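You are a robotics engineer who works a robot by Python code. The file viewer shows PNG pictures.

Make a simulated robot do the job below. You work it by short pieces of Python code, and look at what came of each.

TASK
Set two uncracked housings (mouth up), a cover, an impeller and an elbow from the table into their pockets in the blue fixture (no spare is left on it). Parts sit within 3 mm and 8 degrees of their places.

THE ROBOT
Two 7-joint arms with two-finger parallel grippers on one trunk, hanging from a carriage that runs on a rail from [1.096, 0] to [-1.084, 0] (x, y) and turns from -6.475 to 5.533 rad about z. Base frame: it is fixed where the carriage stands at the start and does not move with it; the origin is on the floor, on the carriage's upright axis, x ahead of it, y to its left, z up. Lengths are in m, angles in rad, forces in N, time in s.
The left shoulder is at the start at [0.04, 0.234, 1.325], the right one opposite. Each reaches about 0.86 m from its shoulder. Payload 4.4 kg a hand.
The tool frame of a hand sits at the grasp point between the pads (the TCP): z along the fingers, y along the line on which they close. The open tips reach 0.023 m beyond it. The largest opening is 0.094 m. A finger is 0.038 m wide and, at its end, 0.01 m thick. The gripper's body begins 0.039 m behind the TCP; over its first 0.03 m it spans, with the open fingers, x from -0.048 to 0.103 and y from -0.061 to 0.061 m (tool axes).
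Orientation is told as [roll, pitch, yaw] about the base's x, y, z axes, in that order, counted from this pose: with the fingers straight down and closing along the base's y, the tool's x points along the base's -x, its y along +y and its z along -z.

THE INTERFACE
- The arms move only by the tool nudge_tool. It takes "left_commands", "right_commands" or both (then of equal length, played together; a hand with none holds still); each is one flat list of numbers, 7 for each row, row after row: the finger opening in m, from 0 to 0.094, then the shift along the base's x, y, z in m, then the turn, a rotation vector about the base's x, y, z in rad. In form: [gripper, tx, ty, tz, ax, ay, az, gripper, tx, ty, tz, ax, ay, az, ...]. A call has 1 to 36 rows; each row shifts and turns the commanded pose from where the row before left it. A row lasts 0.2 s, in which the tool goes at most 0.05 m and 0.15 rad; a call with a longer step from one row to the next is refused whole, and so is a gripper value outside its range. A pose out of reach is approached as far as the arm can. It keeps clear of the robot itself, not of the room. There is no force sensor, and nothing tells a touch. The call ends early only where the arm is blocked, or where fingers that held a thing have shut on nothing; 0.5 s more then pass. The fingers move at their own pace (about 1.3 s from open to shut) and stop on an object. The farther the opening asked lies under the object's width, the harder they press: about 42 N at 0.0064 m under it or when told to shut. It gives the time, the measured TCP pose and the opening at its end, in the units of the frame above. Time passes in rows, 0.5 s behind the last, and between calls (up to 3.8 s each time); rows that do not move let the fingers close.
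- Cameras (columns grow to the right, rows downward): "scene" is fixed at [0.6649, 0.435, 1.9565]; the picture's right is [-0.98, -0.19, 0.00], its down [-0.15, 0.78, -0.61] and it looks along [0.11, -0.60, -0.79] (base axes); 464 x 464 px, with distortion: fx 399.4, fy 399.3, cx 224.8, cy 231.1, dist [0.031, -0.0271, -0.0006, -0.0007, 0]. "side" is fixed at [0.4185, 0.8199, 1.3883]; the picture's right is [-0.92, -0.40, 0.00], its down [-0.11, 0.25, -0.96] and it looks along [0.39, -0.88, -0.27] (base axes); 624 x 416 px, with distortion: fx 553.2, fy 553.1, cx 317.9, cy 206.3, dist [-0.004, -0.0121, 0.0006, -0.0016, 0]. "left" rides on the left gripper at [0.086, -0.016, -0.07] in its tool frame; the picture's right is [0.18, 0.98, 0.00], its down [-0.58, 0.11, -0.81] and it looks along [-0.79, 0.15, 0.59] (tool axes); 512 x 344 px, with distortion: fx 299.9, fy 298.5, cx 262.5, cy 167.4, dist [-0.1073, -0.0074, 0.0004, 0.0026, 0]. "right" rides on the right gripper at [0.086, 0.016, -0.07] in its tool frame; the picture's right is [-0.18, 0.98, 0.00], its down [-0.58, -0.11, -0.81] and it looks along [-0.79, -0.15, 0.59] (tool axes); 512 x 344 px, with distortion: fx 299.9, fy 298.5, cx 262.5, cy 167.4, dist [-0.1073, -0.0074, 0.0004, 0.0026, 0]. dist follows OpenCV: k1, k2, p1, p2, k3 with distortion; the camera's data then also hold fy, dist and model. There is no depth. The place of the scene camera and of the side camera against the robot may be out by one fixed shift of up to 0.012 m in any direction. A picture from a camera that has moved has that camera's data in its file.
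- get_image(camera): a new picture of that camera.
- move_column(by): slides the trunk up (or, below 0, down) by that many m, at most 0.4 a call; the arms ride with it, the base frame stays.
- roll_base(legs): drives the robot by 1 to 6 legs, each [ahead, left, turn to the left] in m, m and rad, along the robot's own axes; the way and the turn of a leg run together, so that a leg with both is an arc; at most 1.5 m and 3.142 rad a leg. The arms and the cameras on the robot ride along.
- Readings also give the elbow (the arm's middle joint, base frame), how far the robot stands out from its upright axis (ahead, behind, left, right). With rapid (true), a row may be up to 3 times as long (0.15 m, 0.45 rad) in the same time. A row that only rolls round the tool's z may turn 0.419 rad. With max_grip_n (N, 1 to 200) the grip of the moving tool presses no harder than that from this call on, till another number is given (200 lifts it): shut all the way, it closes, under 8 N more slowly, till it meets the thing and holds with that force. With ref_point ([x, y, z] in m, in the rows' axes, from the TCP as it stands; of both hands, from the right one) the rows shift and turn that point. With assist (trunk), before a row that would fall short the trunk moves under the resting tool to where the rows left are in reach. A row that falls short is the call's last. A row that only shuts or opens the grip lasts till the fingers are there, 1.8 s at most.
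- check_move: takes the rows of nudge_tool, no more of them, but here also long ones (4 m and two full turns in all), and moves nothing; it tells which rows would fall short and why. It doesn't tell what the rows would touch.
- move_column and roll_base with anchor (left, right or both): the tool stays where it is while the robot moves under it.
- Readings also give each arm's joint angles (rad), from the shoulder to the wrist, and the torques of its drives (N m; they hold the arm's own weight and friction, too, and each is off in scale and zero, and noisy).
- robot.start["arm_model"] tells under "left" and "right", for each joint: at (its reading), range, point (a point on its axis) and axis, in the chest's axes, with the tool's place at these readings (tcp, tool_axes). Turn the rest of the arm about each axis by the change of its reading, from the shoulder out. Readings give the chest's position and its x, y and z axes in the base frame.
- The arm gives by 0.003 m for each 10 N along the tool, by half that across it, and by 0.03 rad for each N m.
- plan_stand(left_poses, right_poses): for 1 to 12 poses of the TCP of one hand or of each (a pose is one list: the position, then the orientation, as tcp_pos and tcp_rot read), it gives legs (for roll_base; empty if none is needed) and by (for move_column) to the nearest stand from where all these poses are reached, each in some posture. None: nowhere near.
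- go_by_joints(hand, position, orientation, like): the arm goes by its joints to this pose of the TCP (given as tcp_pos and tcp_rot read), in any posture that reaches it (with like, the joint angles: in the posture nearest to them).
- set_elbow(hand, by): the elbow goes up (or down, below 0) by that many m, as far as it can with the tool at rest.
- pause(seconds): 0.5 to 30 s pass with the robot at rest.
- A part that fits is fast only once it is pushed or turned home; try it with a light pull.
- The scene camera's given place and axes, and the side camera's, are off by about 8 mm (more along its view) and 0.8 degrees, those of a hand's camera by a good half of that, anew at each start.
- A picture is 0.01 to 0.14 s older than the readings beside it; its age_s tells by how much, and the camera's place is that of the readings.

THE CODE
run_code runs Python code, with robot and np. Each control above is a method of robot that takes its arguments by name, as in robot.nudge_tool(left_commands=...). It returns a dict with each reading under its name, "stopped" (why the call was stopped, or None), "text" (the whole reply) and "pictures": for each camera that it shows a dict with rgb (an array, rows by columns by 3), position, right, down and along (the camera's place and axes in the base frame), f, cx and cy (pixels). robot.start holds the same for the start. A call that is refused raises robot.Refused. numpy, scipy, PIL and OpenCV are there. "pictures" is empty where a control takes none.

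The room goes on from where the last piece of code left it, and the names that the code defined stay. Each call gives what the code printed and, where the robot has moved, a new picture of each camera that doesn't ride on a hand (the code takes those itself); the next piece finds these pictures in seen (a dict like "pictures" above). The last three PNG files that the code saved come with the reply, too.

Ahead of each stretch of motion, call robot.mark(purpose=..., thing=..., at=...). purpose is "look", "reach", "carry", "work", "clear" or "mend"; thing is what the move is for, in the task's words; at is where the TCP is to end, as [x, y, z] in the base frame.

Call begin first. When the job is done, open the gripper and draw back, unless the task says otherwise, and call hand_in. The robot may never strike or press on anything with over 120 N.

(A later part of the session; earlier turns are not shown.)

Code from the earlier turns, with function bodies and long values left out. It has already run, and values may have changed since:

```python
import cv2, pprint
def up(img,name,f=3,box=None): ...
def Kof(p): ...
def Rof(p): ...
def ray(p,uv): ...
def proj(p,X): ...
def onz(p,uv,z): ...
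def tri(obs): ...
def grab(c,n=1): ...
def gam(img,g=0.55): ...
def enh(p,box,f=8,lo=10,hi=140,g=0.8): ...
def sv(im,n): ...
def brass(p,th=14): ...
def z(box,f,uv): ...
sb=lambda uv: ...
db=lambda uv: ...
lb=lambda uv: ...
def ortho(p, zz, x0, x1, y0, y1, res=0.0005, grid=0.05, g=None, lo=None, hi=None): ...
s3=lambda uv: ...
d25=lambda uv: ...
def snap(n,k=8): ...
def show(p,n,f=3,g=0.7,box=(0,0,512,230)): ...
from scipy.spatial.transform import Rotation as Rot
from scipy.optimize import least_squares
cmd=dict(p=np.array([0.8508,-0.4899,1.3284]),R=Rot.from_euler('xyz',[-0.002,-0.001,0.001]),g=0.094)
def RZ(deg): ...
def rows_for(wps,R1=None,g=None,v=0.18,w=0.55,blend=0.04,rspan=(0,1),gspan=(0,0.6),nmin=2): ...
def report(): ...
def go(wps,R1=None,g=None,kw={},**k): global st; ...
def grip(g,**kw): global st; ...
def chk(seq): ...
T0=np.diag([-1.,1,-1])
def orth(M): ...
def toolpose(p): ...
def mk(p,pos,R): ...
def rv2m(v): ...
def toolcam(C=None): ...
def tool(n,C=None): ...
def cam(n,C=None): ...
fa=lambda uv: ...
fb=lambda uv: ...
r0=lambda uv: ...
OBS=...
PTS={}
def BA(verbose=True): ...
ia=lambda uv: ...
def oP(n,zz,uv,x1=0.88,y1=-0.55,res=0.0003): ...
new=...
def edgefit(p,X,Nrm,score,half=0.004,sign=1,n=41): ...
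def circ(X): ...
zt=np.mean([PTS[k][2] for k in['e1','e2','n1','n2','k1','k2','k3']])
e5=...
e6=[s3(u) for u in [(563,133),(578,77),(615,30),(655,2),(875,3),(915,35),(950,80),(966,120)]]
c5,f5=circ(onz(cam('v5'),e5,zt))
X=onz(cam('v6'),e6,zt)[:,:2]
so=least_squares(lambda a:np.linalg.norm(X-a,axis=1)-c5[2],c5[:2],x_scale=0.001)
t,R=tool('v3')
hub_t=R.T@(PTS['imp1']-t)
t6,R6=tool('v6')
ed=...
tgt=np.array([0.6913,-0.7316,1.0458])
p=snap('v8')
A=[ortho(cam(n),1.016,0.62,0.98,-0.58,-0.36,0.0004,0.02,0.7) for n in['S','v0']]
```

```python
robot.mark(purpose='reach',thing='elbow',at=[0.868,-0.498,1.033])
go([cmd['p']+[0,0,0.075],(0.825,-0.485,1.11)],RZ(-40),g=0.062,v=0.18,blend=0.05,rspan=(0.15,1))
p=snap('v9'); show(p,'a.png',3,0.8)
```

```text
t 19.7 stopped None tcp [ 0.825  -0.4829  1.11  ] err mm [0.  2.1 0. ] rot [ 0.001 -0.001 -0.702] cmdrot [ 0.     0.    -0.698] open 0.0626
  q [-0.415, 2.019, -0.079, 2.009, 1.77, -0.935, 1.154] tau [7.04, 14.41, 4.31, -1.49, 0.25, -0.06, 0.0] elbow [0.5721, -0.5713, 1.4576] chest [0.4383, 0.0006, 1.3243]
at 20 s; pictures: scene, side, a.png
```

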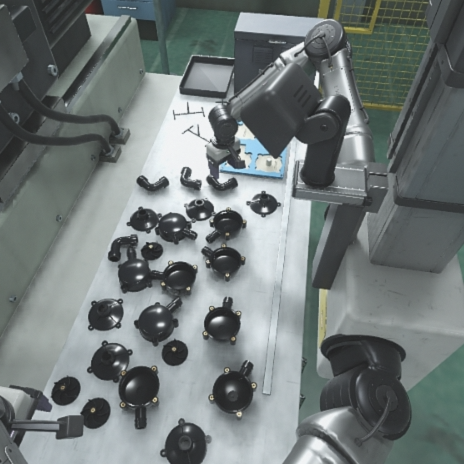

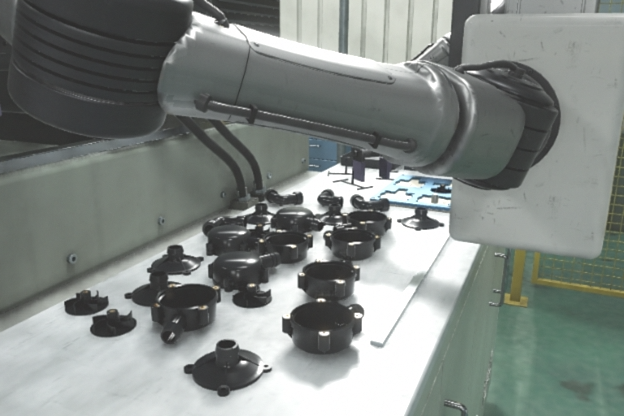

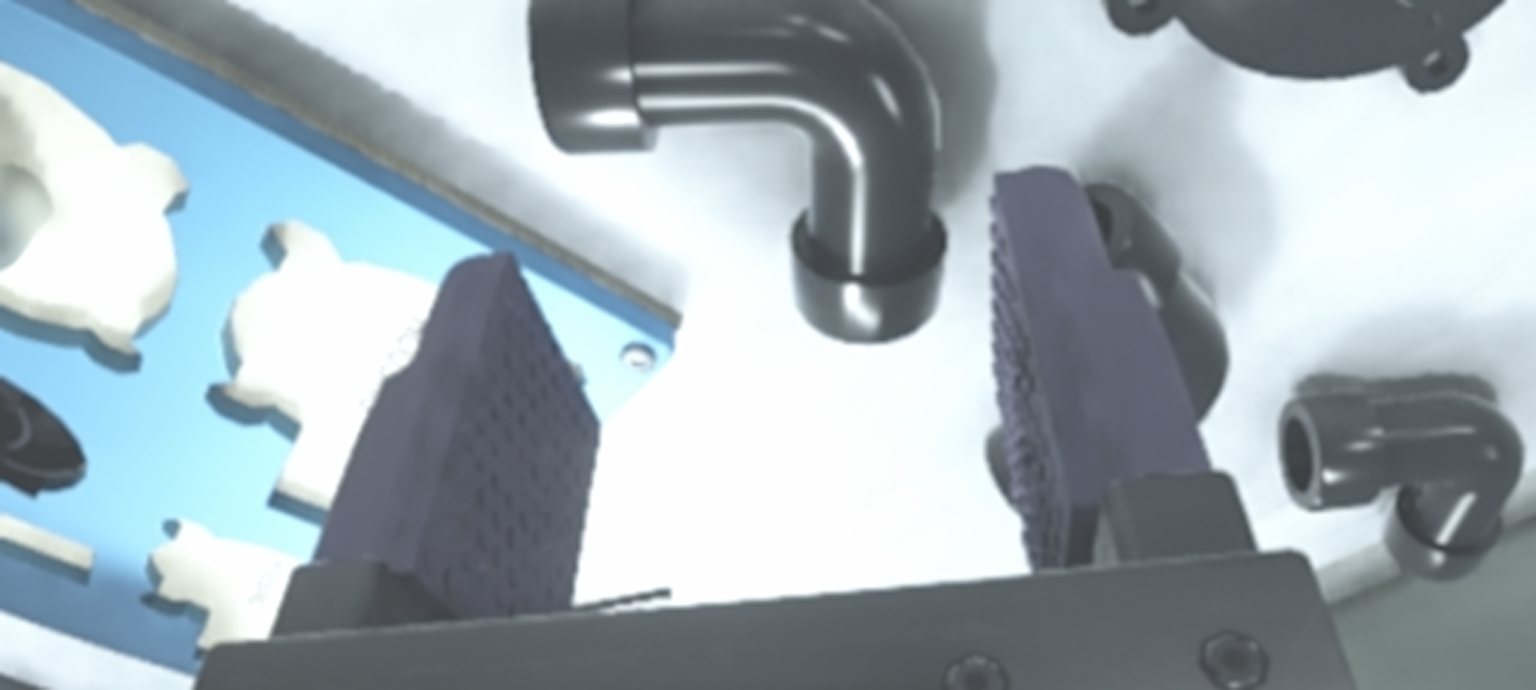

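```python
OBS['s2']=dict(v0=r0((575,264)),v9=s3((638,356))); OBS['n2']['v9']=s3((267,505)); OBS['spr2']['v9']=s3((670,593)); OBS['f2']['v9']=s3((674,348))
OBS['n2']['v7']=s3((1308,367)); OBS['n1']['v7']=s3((1411,416)); OBS['e1']['v7']=s3((838,531)); OBS['e2']['v7']=s3((424,486))
BA(['s2','n1','n2','e1','e2','f2'])
def cylsd(a,rho,a0,a1,r):
    d1=np.abs(a-(a0+a1)/2)-(a1-a0)/2; d2=rho-r
    return np.minimum(np.maximum(d1,d2),0)+np.hypot(np.maximum(d1,0),np.maximum(d2,0))
def sd_elbow(Q,d):
    # corner at origin, arm A along +x, arm B along -y
    rt,rs,La,Lb,ls,rb=d; x=Q[...,0]; y=-Q[...,1]; zz=Q[...,2]
    ra=np.hypot(y,zz); rbb=np.hypot(x,zz)
    s=np.minimum(np.minimum(cylsd(x,ra,rb-0.002,La,rt),cylsd(x,ra,La-ls,La,rs)),np.minimum(cylsd(y,rbb,rb-0.002,Lb,rt),cylsd(y,rbb,Lb-ls,Lb,rs)))
    tor=np.hypot(np.hypot(x-rb,y-rb)-rb,zz)-rt
    return np.where((x<rb)&(y<rb),np.minimum(tor,s),s)
def raymin(c,D_,sd,t,R,d,span=0.09,n=240):
    o=np.array(c['position']); t0=D_@(t-o); ts=t0[:,None]+np.linspace(-span,span,n)
    f=lambda ts:sd((o+ts[...,None]*D_[:,None,:]-t)@R,d)
    v=f(ts); tb=ts[np.arange(len(ts)),v.argmin(1)]
    return f(tb[:,None]+np.linspace(-1,1,25)*2*span/n).min(1)
def render(c,sd,t,R,d,ss=2,span=0.09):
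    H,W=c['rgb'].shape[:2]; uv=proj(c,t+np.array([[a,b,e] for a in(-1,1) for b in(-1,1) for e in(-.5,.5)])*span)
    x0,y0=np.clip(uv.min(0),0,[W,H]).astype(int); x1,y1=np.clip(uv.max(0),0,[W-1,min(H-1,230 if W==512 else H)]).astype(int)
    xs=np.arange(x0,x1,1/ss); ys=np.arange(y0,y1,1/ss); U,Vv=np.meshgrid(xs,ys); D_=ray(c,np.c_[U.ravel(),Vv.ravel()])
    o=np.array(c['position']); tt=np.maximum(D_@(t-o)-span,0.01); hit=np.zeros(len(tt),bool); act=np.arange(len(tt)); te=tt+2*span
    for i in range(60):
        v=sd((o+tt[act,None]*D_[act]-t)@R,d); h=v<5e-5; hit[act[h]]=True; tt[act]+=np.maximum(v*0.9,3e-4); act=act[~h&(tt[act]<te[act])]
        if not len(act): break
    m=hit.reshape(U.shape).astype(np.uint8); cs,_=cv2.findContours(m,cv2.RETR_EXTERNAL,cv2.CHAIN_APPROX_NONE)
    C=max(cs,key=len)[:,0,:].astype(float)
    from scipy.ndimage import gaussian_filter1d as gf
    Cs=gf(C,2.5,axis=0,mode='wrap'); T=np.gradient(Cs,axis=0); N=np.c_[-T[:,1],T[:,0]]; N/=np.linalg.norm(N,axis=1)[:,None]+1e-9
    ok=(C[:,0]>3)&(C[:,1]>3)&(C[:,0]<len(xs)-4)&(C[:,1]<len(ys)-4)
    return (C/ss+[x0,y0])[ok],N[ok]
def fingermask(p,grow=3):
    m=np.zeros(p['rgb'].shape[:2],np.uint8)
    if 'tcp' not in p: return m
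    tc=toolcam(); o=p.get('open',0.094)/2
    for sg in(-1,1):
        for (th,z0,z1) in[(0.0105,-0.03,0.023),(0.0135,-0.04,0.003)]:
            uv=proj(tc,[[a*0.0185,sg*(o+b),e] for a in(-1,1) for b in(0,th) for e in(z0,z1)]); cv2.fillConvexPoly(m,cv2.convexHull(np.round(uv).astype(np.int32)),1)
    cv2.fillConvexPoly(m,np.array([[65,214],[436,182],[512,343],[30,343]],np.int32),1)
    return cv2.dilate(m,np.ones((2*grow+1,2*grow+1),np.uint8))
def findedges(c,C,N,rad=5,mincon=45,step=3):
    g=c['f32'].mean(2).astype(np.float32); fm=fingermask(c); out=[]; ts=np.arange(-rad-2,rad+2.01,0.25)
    for u,n in zip(C[::step],N[::step]):
        q=(u+ts[:,None]*n).astype(np.float32); v=cv2.remap(g,q[None,:,0],q[None,:,1],cv2.INTER_CUBIC,borderMode=cv2.BORDER_REPLICATE)[0]
        gr=np.gradient(v); sc=gr/(v+30); sc[:8]=0; sc[-8:]=0; i=np.argmax(sc)
        if i<8 or i>len(ts)-9: continue
        lo,hi=v[i-6:i+1].min(),v[i:i+9].max()
        if hi-lo<mincon or lo>105: continue
        j=np.arange(max(i-6,0),min(i+9,len(ts))); w=np.clip(gr[j]-0.3*gr[j].max(),0,None); e=u+n*(w*ts[j]).sum()/w.sum()
        if 1<e[1]<g.shape[0]-1 and 1<e[0]<g.shape[1]-1 and not fm[int(e[1]+.5),int(e[0]+.5)] and not fm[int(u[1]+.5),int(u[0]+.5)]: out.append(e)
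    return np.array(out).reshape(-1,2)
def poseR(x): return Rot.from_euler('xyz',x[3:6]).as_matrix()
def fitobj(objs,sd,d0,dsig,rads=(7,4,2.5),mincon=45,span=0.09):
    """objs: list of dict(x=pose6, sig=prior6, cams=[...])"""
    d=np.array(d0,float); x00=np.concatenate([o['x'] for o in objs]+[d]); sg=np.concatenate([o['sig'] for o in objs]+[dsig]); x=x00.copy(); no=len(objs)
    for rad in rads:
        E=[]
        for i,o in enumerate(objs):
            xi=x[6*i:6*i+6]
            for c in o['cams']:
                px=np.linalg.norm(c['position']-xi[:3])/c['f']
                C,N=render(c,sd,xi[:3],poseR(xi),x[6*no:],span=span); e=findedges(c,C,N,min(rad,max(2,rad*0.001/px)),mincon)
                if len(e): E.append((i,c,e,ray(c,e),px))
        def res(x): return np.concatenate([(x-x00)/sg]+[raymin(c,D_,sd,x[6*i:6*i+3],poseR(x[6*i:6*i+6]),x[6*no:],span,120)/px/0.8 for i,c,e,D_,px in E])
        so=least_squares(lambda u:res(x00+u*sg),(x-x00)/sg,loss='cauchy',f_scale=1.0,diff_step=None,max_nfev=25); x=x00+so.x*sg
    ims=[]
    for i,c,e,D_,px in E:
        xi=x[6*i:6*i+6]; C,N=render(c,sd,xi[:3],poseR(xi),x[6*no:],span=span); a=np.maximum(C.min(0)-8,0).astype(int); b=(C.max(0)+8).astype(int); f=500/max(b-a)
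        im=np.zeros((500,500,3),np.uint8); t=cv2.resize(gam(c['f32'][a[1]:b[1],a[0]:b[0]],0.7),None,fx=f,fy=f,interpolation=cv2.INTER_CUBIC)[:500,:500]; im[:t.shape[0],:t.shape[1]]=t
        for u in C: cv2.circle(im,tuple(((u-a+.5)*f).astype(int).tolist()),0,(255,0,0))
        for u in e: cv2.circle(im,tuple(((u-a+.5)*f).astype(int).tolist()),1,(0,255,0))
        ims.append(im)
    while len(ims)%3: ims.append(np.zeros((500,500,3),np.uint8))
    sv(np.vstack([np.hstack(ims[i:i+3]) for i in range(0,len(ims),3)]),'fit.png')
    for i in range(no): print('pose',np.round(x[6*i:6*i+3],4),np.round(np.degrees(x[6*i+3:6*i+6]),1))
    print('dims',np.round(x[6*no:]*1e3,1),'med res px',np.median(np.abs(so.fun[len(x):]))*0.8)
    return [x[6*i:6*i+6] for i in range(no)],x[6*no:]
sg6=[.01,.01,.004,.1,.1,.2]
xs_,dE=fitobj([dict(x=[0.836,-0.468,1.016,0,0,np.radians(-43)],sig=sg6,cams=[cam('v9'),cam('v0'),cam('S')]),
  dict(x=[1.058,-0.426,1.016,0,0,np.radians(-38)],sig=sg6,cams=[cam('v1'),cam('v2'),cam('v9')])],sd_elbow,[.0135,.017,.061,.061,.016,.02],[.002,.002,.004,.004,.003,.005],rads=(9,6,4,2.5))
```

```text
m [-0.4  3.3 -4.4  0.9  2.7  4.4] +- [0.6 0.2 0.8 1.4 1.5 0.9]
S [-8.2  1.3  6.6 -7.1 -5.2 -9.2] +- [5.1 3.4 4.7 3.5 3.8 2.6]
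D [  0.7  -1.3   6.1  -0.5 -10.7   4.4] +- [3.3 3.8 4.9 3.7 2.2 3.6]
L [ 0.7  0.5 -1.6  0.1 -1.5  0.7] +- [2.2 2.2 2.4 3.6 3.3 3.3]
v0 [-0.   0.  -0.1  0.   0.4  0.3] +- [0.4 0.4 0.4 0.9 0.9 0.9]
v1 [ 0.   0.1  0.3  0.5 -0.3 -0.2] +- [0.4 0.4 0.4 0.9 0.9 0.9]
v2 [-0.3 -0.  -0.2 -0.1  0.2  0.1] +- [0.3 0.3 0.4 1.  1.  1. ]
v3 [ 0.1 -0.3  0.  -0.1  0.1 -0.1] +- [0.4 0.3 0.4 1.  1.  1. ]
v5 [ 0.2  0.1  0.3 -0.3  0.1  0.4] +- [0.4 0.3 0.4 0.9 0.9 0.9]
v6 [ 0.5  0.4 -0.   0.5 -0.   0.3] +- [0.3 0.3 0.3 1.  1.  1. ]
v7 [-0.5 -0.1 -0.5 -0.3 -0.  -0.2] +- [0.4 0.3 0.4 1.  1.  1. ]
v9 [-0.1 -0.2  0.2 -0.3  0.1 -0.2] +- [0.3 0.4 0.4 1.  1.  1. ]
fg [-0.87  0.62  0.11] [[0.5, -1.2], [-0.5, -0.1], [0.0, 0.3], [0.4, -1.1], [0.1, 1.1], [-0.5, 0.2], [-0.2, -0.0], [0.5, 0.4], [-0.3, 0.3]] [-0.2  1.1  0.2 -0.4 -0. ]
f2 [ 0.8529 -0.5593  1.0149] [0.8 1.1 1.5] {'S': [0.1, 0.2], 'D': [-0.1, -0.6], 'v0': [-0.0, -0.7], 'v9': [0.1, 0.1]}
e1 [ 0.7338 -0.8244  1.0136] [0.6 2.  1.6] {'v5': [0.3, -0.4], 'v6': [1.1, -0.9], 'v7': [-21.6, 26.1]}
e2 [ 0.6508 -0.8064  1.0145] [0.5 1.8 1.5] {'v5': [-0.4, 0.3], 'v6': [-0.5, 0.4], 'v7': [0.8, -0.5]}
n1 [ 0.817  -0.7117  1.0104] [3.4 1.5 2.8] {'v0': [0.0, -0.0], 'v6': [-0.1, 0.0], 'v7': [0.1, -0.0]}
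n2 [ 0.7845 -0.7105  1.0124] [0.6 0.7 1. ] {'v0': [-0.0, 0.2], 'v6': [0.2, 0.3], 'v7': [-0.2, -0.4], 'v9': [-0.0, 0.2]}
s2 [ 0.8465 -0.5664  1.0162] [0.8 1.1 1.5] {'v0': [0.0, -0.0], 'v9': [-0.0, 0.0]}
pose [ 0.8374 -0.4673  1.0176] [  0.8  -0.1 -48.9]
pose [ 1.0577 -0.4254  1.0183] [  0.6   0.8 -38.4]
dims [12.4 17.2 60.2 61.5 17.7 19.5] med res px 0.14002843826249434
at 20 s; pictures: fit.png
```

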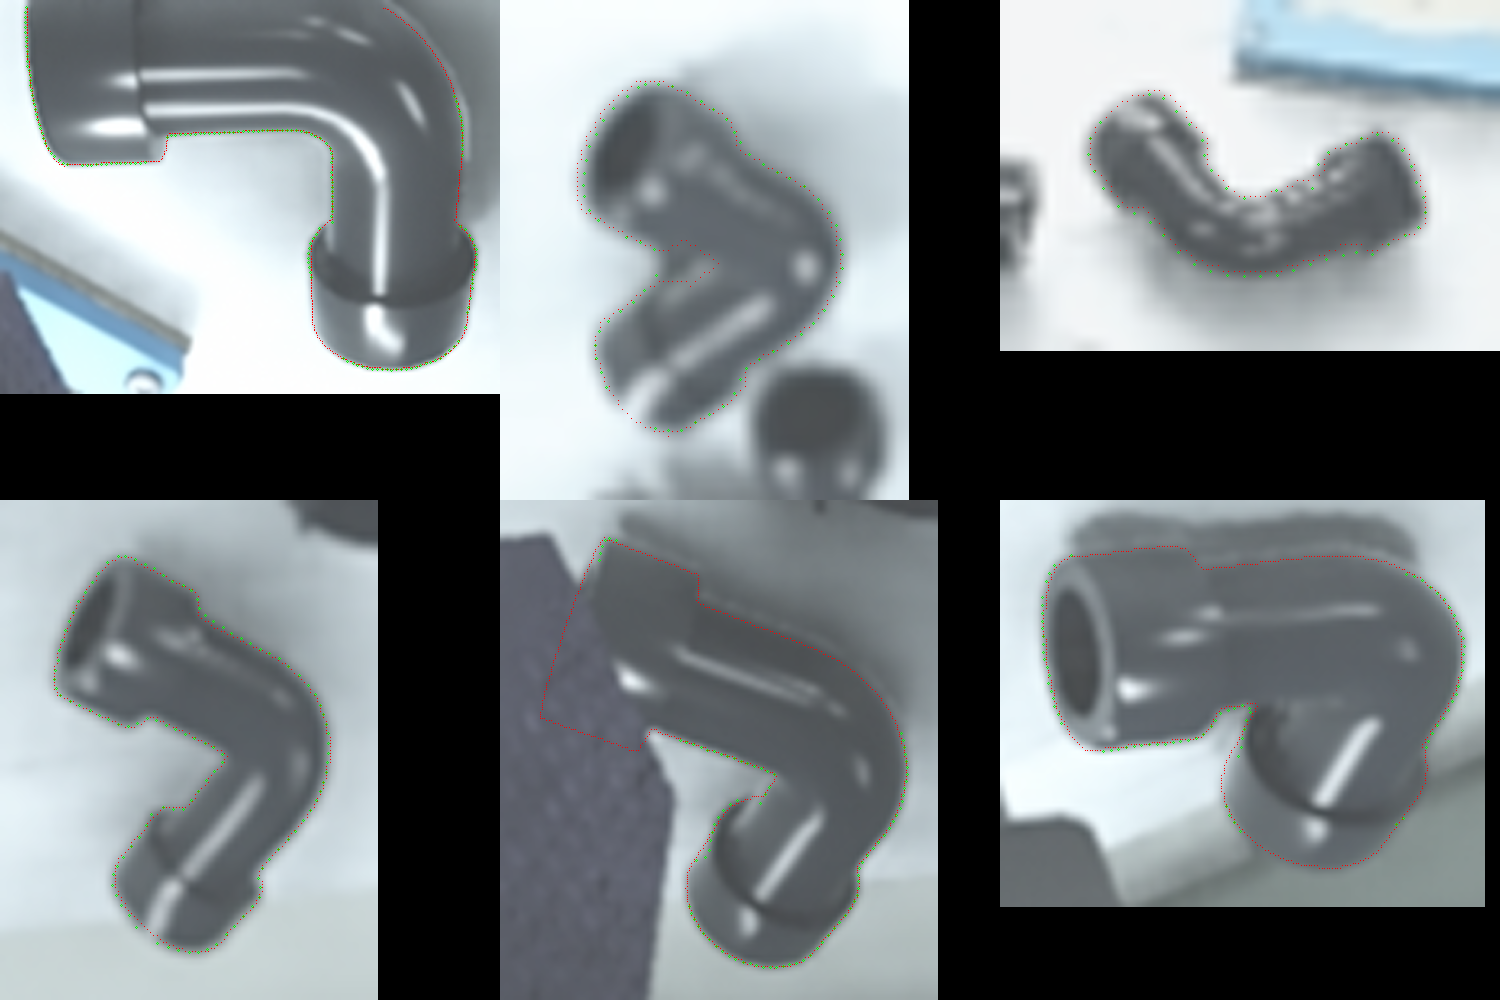

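```python
del OBS['e1']['v7']; BA([])
E1=xs_[0]; dE=np.array([.0124,.0172,.0608,.0608,.0177,.0195])
xs2,_=fitobj([dict(x=E1,sig=[.003,.003,.002,.01,.01,.05],cams=[cam('v9'),cam('v0'),cam('S')]),dict(x=[0.963,-0.475,1.0175,0,0,np.radians(-90)],sig=[.01,.01,.002,.01,.01,.2],cams=[cam('v1'),cam('v2'),cam('S')])],sd_elbow,dE,[.0002]*6,rads=(6,4,2.5))
E1,E2=xs2
def fingerpts(o):
    pts=[]
    for sg in(-1,1):
        for th,z0,z1 in[(0.010,0.003,0.023),(0.014,-0.03,0.003)]:
            g=np.meshgrid(np.linspace(-.019,.019,20),sg*(o/2+np.linspace(0,th,6)),np.linspace(z0,z1,12)); pts.append(np.c_[[a.ravel() for a in g]].T)
    return np.vstack(pts)
def clear(t,yaw,o,sd,x,d):
    W=t+fingerpts(o)@(RZ(yaw).as_matrix()@T0).T; return sd((W-x[:3])@poseR(x),d).min()
ya=np.degrees(E1[5]); ua=poseR(E1)[:,0]
for s_ in[0.036,0.038,0.040,0.043,0.047]:
    for o in[0.042,0.046]:
        t=np.r_[(E1[:3]+s_*ua)[:2],1.034]; print(s_,o,round(clear(t,ya,o,sd_elbow,E1,dE)*1e3,1),round(clear(t,ya,o,sd_elbow,E2,dE)*1e3,1))
print('tool now',tool('v9')[0],Rot.from_matrix(tool('v9')[1]@T0).as_euler('xyz'),cmd['p'])
```

```text
m [-0.5  3.4 -4.4  0.8  2.9  4.4] +- [0.6 0.2 0.8 1.4 1.4 0.9]
S [-8.1  1.4  6.6 -7.1 -5.3 -9.3] +- [5.1 3.4 4.7 3.5 3.8 2.6]
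D [  0.7  -1.1   6.1  -0.5 -10.8   4.5] +- [3.3 3.8 4.9 3.7 2.2 3.6]
L [ 0.7  0.5 -1.6  0.1 -1.5  0.7] +- [2.2 2.2 2.4 3.6 3.3 3.3]
v0 [ 0.   0.  -0.1  0.1  0.4  0.3] +- [0.4 0.4 0.4 0.9 0.9 0.9]
v1 [ 0.   0.1  0.4  0.5 -0.4 -0.2] +- [0.4 0.4 0.4 0.9 0.9 0.9]
v2 [-0.3 -0.  -0.2 -0.1  0.2  0.1] +- [0.3 0.3 0.4 1.  1.  1. ]
v3 [ 0.1 -0.3  0.  -0.1  0.1 -0.1] +- [0.4 0.3 0.4 1.  1.  1. ]
v5 [ 0.1  0.1  0.5 -0.5  0.2  0.3] +- [0.3 0.3 0.4 1.  0.9 0.9]
v6 [ 0.3  0.4  0.1  0.2 -0.1  0.3] +- [0.3 0.3 0.3 1.  1.  1. ]
v7 [-0.2 -0.1 -1.   0.1  0.1 -0.1] +- [0.3 0.3 0.4 1.  1.  1. ]
v9 [-0.1 -0.2  0.1 -0.2  0.1 -0.2] +- [0.3 0.4 0.4 1.  1.  1. ]
fg [-0.88  0.62  0.11] [[0.5, -1.2], [-0.5, -0.1], [0.0, 0.3], [0.4, -1.1], [0.1, 1.1], [-0.5, 0.2], [-0.2, -0.0], [0.4, 0.4], [-0.3, 0.3]] [-0.2  1.   0.2 -0.4 -0. ]
vane [ 1.0182 -0.3968  1.0159] [1.5 0.5 1.7] {'v1': [1.1, 0.4], 'v2': [0.4, 0.2], 'v3': [-0.6, -0.3]}
pose [ 0.8369 -0.4671  1.0179] [  0.7   0.3 -48.6]
pose [ 0.9654 -0.4747  1.0168] [  0.1   0.2 -92. ]
dims [12.5 17.2 60.7 61.  17.7 19.5] med res px 0.1606332394161581
0.036 0.042 3.8 5.1
0.036 0.046 4.6 3.4
0.038 0.042 3.8 4.4
0.038 0.046 5.8 2.7
0.04 0.042 3.8 4.4
0.04 0.046 5.8 2.7
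0.043 0.042 3.8 4.3
0.043 0.046 5.8 2.4
0.047 0.042 3.8 4.3
0.047 0.046 5.8 2.4
tool now [ 0.82591721 -0.48308181  1.1096658 ] [ 6.98385046e-04 -1.48948267e-03 -7.01349072e-01] [ 0.825 -0.485  1.11 ]
at 20 s; pictures: fit.png
```

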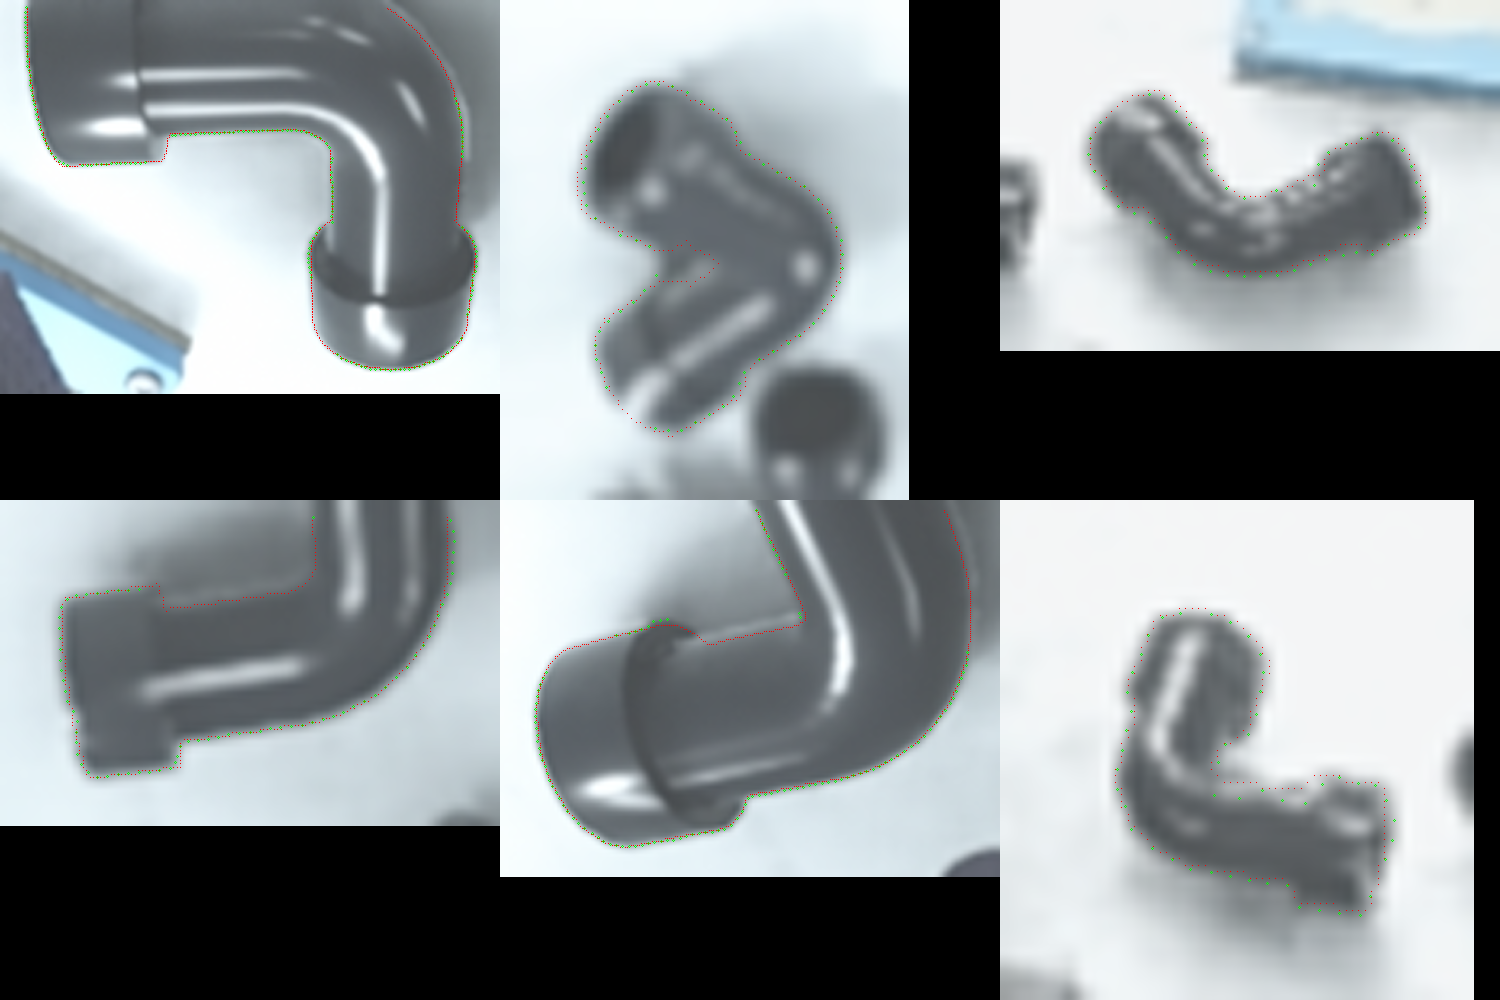

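```python
off=np.array([0.0008,0.0015,-0.0002])
tgt=np.r_[(E1[:3]+0.043*ua)[:2],1.0335]
robot.mark(purpose='reach',thing='elbow',at=tgt.tolist())
go([tgt-off+[0,0,0.05],tgt-off],RZ(ya+0.1),g=0.043,v=0.06,blend=0.02,rspan=(0,0.5))
p=snap('v10'); show(p,'a.png',3,0.8); print(tool('v10')[0]-tgt)
xs3,_=fitobj([dict(x=E1,sig=[.003,.003,.0005,.01,.01,.05],cams=[cam('v10')])],sd_elbow,dE,[.0001]*6,rads=(6,4,2.5),mincon=25)
```

```text
t 22.8 stopped None tcp [ 0.864  -0.4994  1.0341] err mm [-0.5  1.4  0.4] rot [-0.002  0.002 -0.844] cmdrot [ 0.     0.    -0.846] open 0.0443
  q [-0.846, 2.07, 0.145, 1.798, 1.805, -0.782, 1.23] tau [9.58, 10.33, 4.13, -1.16, 0.12, -0.12, 0.11] elbow [0.6398, -0.5593, 1.4234] chest [0.4383, 0.0005, 1.3243]
[-0.00115686 -0.0006463   0.0004363 ]
pose [ 0.8369 -0.467   1.0182] [  1.    1.3 -49.1]
dims [12.6 17.3 60.4 60.8 17.7 19.5] med res px 0.16723301382408767
at 23 s; pictures: scene, side, a.png, fit.png
```

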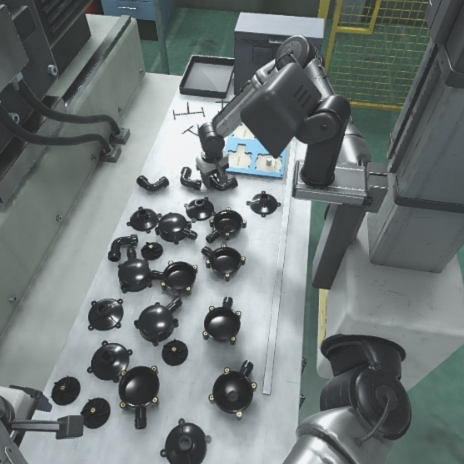

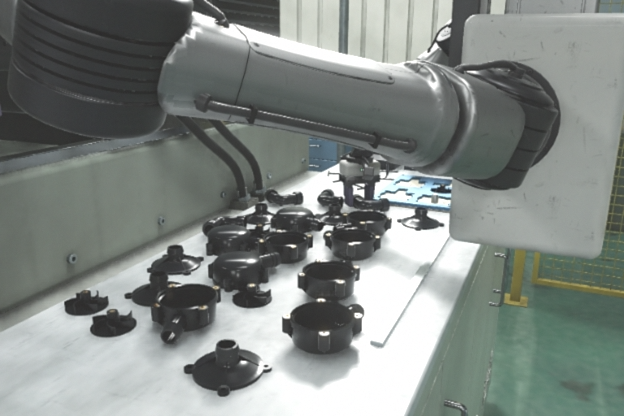

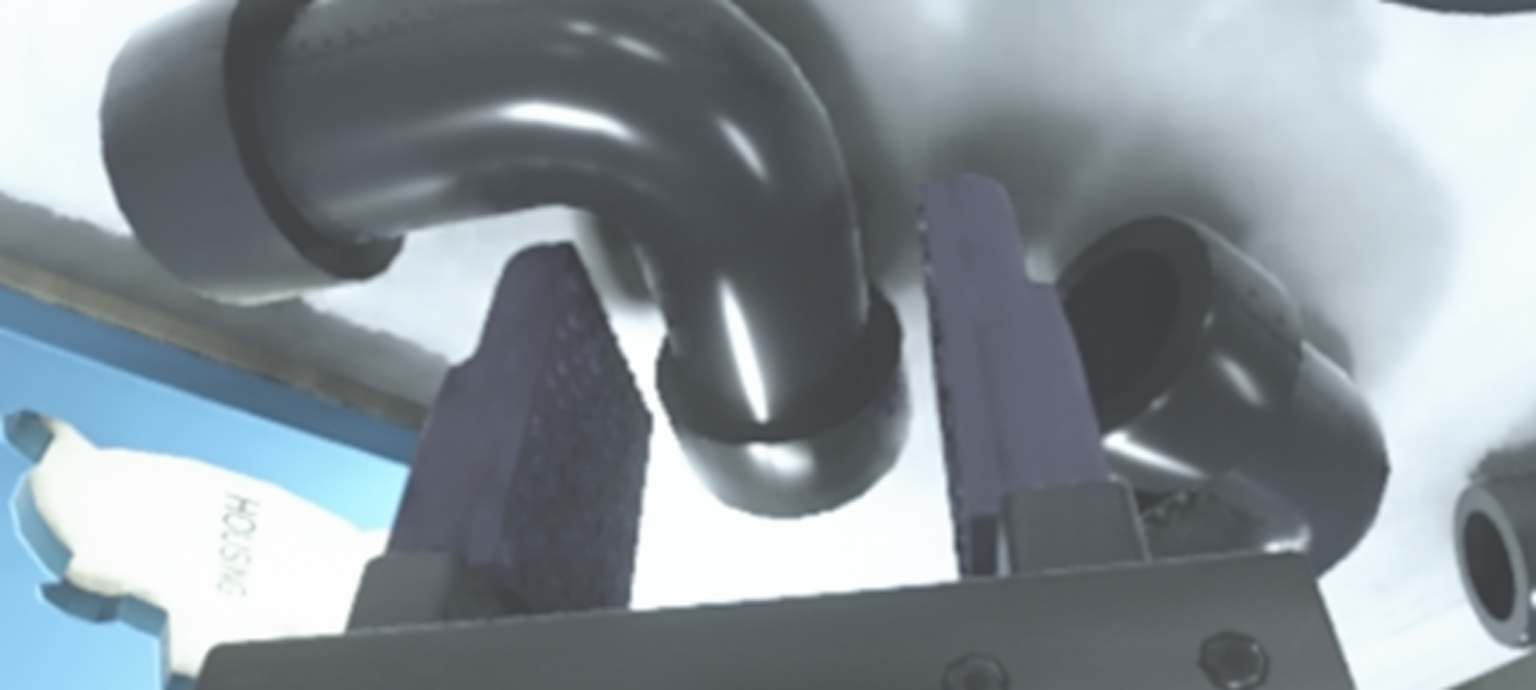

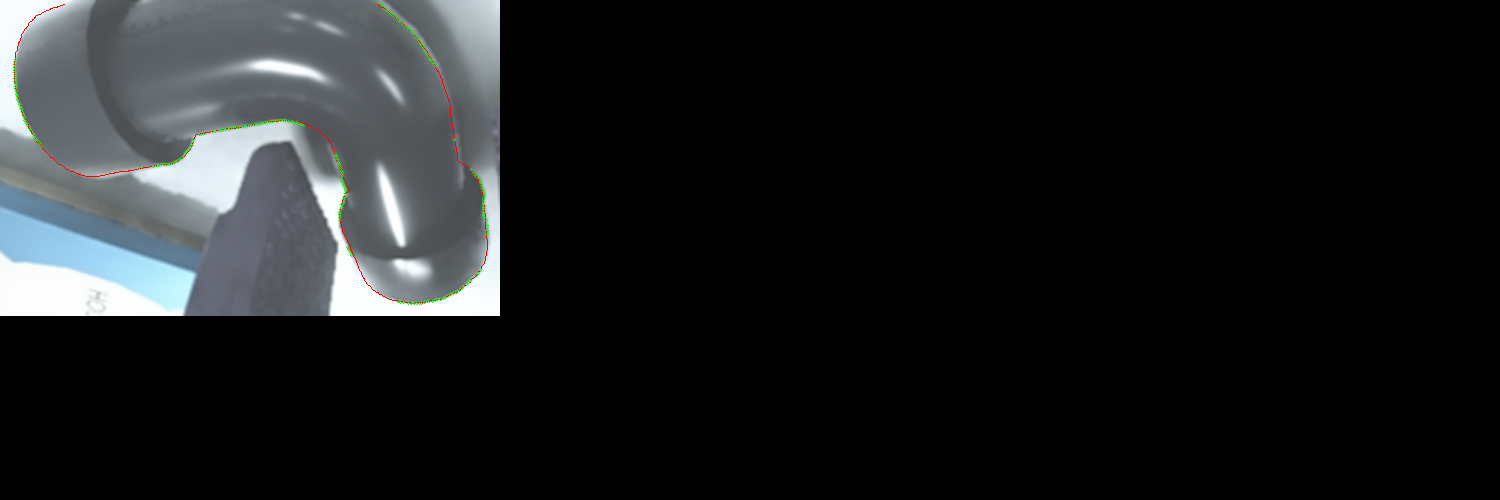

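```python
grip(0.0,max_grip_n=32)
p=snap('v11'); show(p,'a.png',3,0.8)
xs3,_=fitobj([dict(x=xs3[0],sig=[.003,.003,.0005,.02,.02,.05],cams=[cam('v11')])],sd_elbow,dE,[.0001]*6,rads=(6,4,2.5),mincon=25)
E1g=xs3[0]
sv(np.hstack([ortho(cam(n),1.013,0.635,0.745,-0.885,-0.775,0.00022,0.01,1.0) for n in['v5','v6','v8']]),'b.png')
```

```text
t 24.0 stopped None tcp [ 0.8639 -0.4994  1.0341] err mm [-0.6  1.4  0.4] rot [-0.002  0.002 -0.844] cmdrot [ 0.     0.    -0.846] open 0.0348
  q [-0.846, 2.07, 0.145, 1.798, 1.803, -0.78, 1.232] tau [9.1, 10.93, 4.12, -0.84, 0.11, -0.1, 0.13] elbow [0.6398, -0.5593, 1.4234] chest [0.4383, 0.0005, 1.3243]
pose [ 0.8362 -0.4675  1.018 ] [  0.9   1.4 -49.2]
dims [12.7 17.3 60.8 60.8 17.6 19.5] med res px 0.1688229054445061
at 24 s; pictures: scene, side, a.png, fit.png, b.png
```

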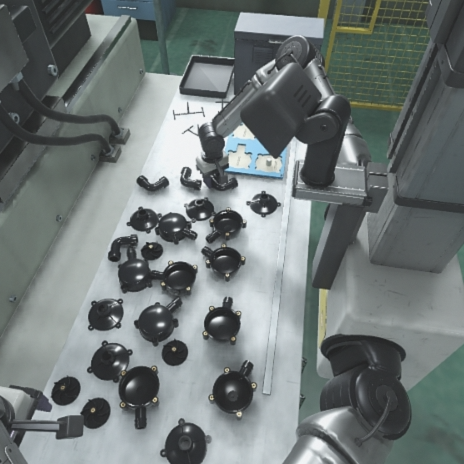

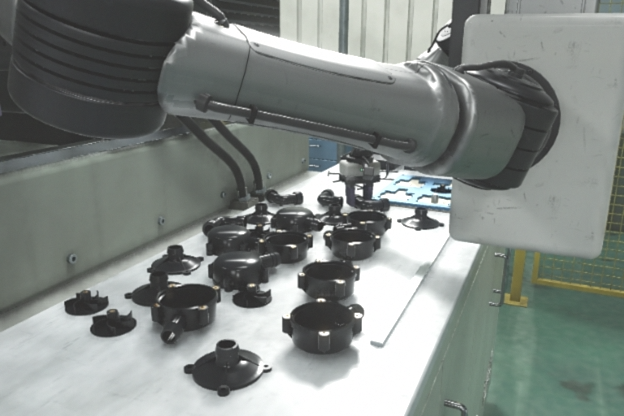

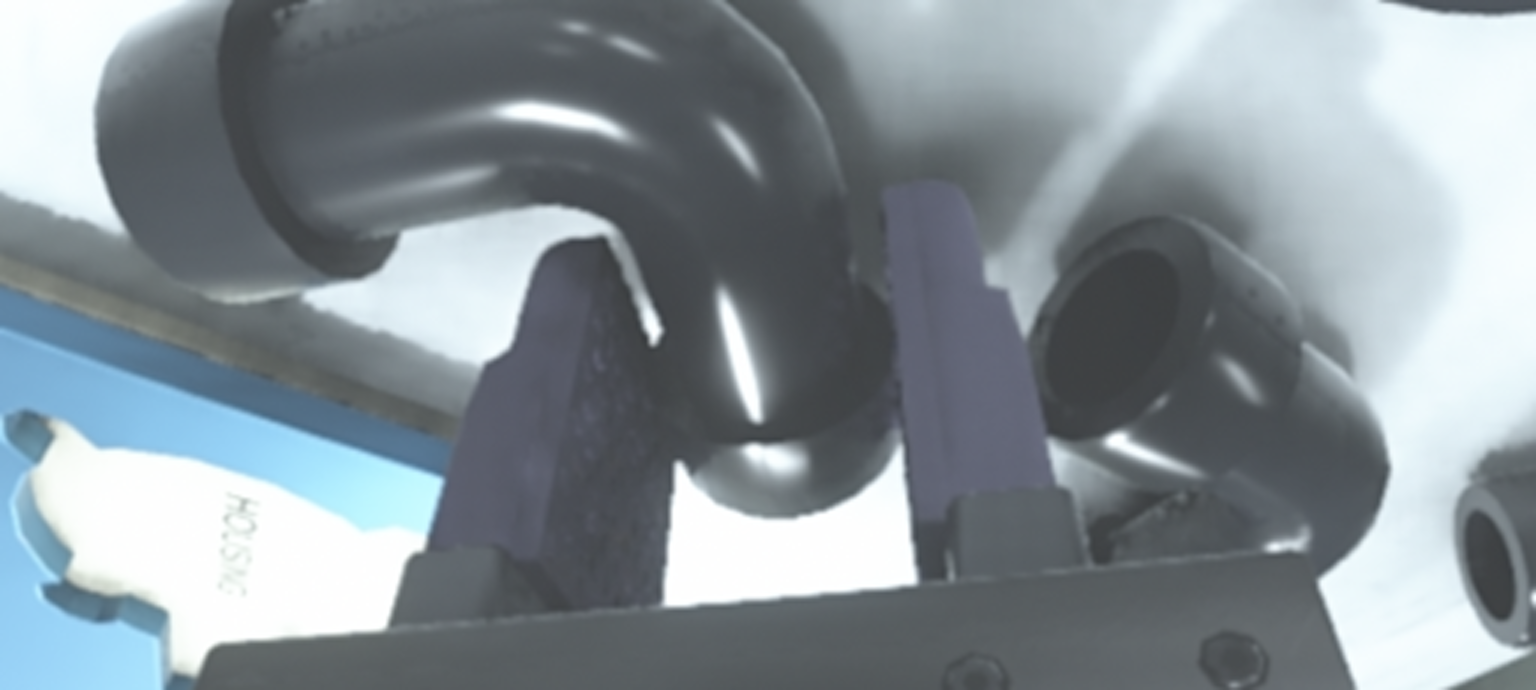

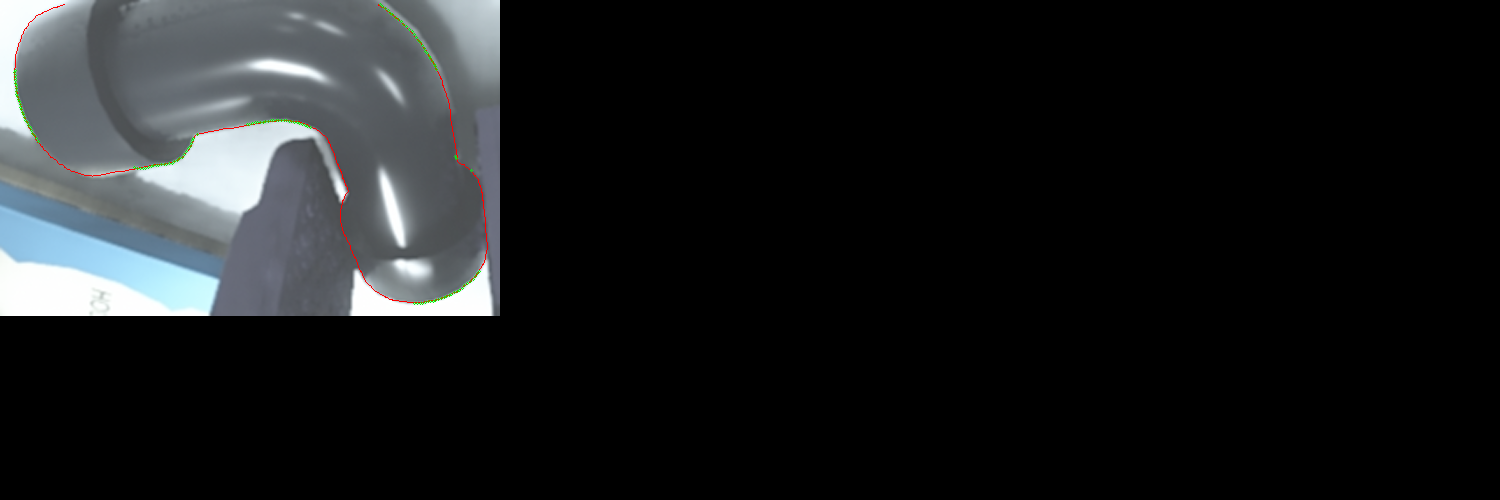

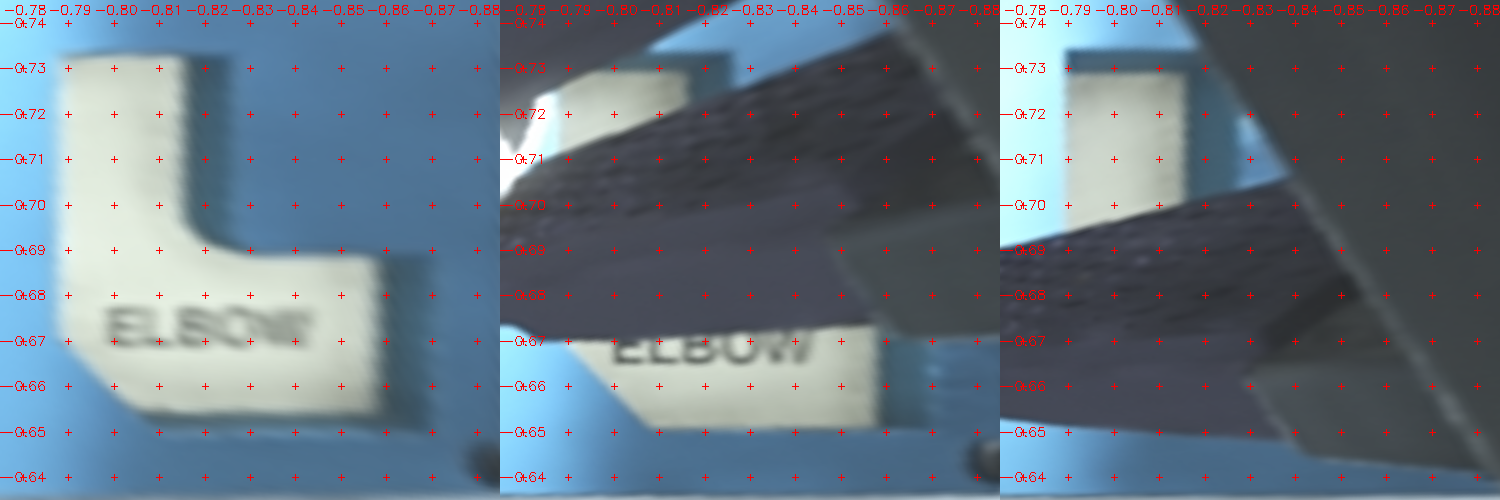

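```python
def inhand(n,x):
    t,R=tool(n); return R.T@(np.array(x[:3])-t), R.T@poseR(x), t[2]
def placepose(ih,n,x,xy,yaw,dz=0.006):
    t,R=tool(n); dyaw=yaw-np.degrees(x[5]); Rn=RZ(dyaw).as_matrix()@R
    q=np.r_[xy,x[2]+dz]-Rn@ih[0]; return q,dyaw
ihE=inhand('v11',E1g); pE=np.array([0.6703,-0.807])
q,dy=placepose(ihE,'v11',E1g,pE,-0.2); print(q,dy)
off=np.array([0.0008,0.0010,-0.0002])
robot.mark(purpose='carry',thing='elbow',at=q.tolist())
go([cmd['p']+[0,0,0.075],q-off+[0,0,0.07],q-off+[0,0,0.024]],RZ(dy)*cmd['R'],v=0.17,blend=0.04,rspan=(0.12,0.88))
p=snap('v12'); show(p,'a.png',3,0.8)
sv(ortho(cam('v12'),1.013,0.62,0.88,-0.91,-0.55,0.0003,0.02,1.0),'b.png')
t,R=tool('v12'); x=np.r_[t+R@ihE[0],Rot.from_matrix(R@ihE[1]).as_euler('xyz')]; print(x[:3],np.degrees(x[3:]))
xs3,_=fitobj([dict(x=x,sig=[.003,.003,.0005,.02,.02,.05],cams=[cam('v12')])],sd_elbow,dE,[.0001]*6,rads=(4,2.5),mincon=25)
```

```text
[ 0.71313549 -0.80716013  1.03995736] 49.041311202450416
t 27.4 stopped None tcp [ 0.7116 -0.8081  1.0635] err mm [-0.7  0.1 -0.7] rot [ 0.002 -0.001  0.009] cmdrot [0.   0.   0.01] open 0.0348
  q [0.197, 1.726, -0.836, 1.119, 2.033, -1.091, -0.656] tau [2.57, 25.74, 4.44, -2.41, 0.09, -0.1, 0.15] elbow [0.4945, -0.607, 1.3624] chest [0.4383, 0.0006, 1.3245]
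[ 0.6694607  -0.80765401  1.04730451] [ 1.07486111  1.32105824 -0.35911394]
pose [ 0.6693 -0.8073  1.0475] [ 1.1  1.2 -0.6]
dims [12.9 17.3 60.8 60.8 17.7 19.6] med res px 0.26361808602418596
at 27 s; pictures: scene, side, a.png, b.png, fit.png
```

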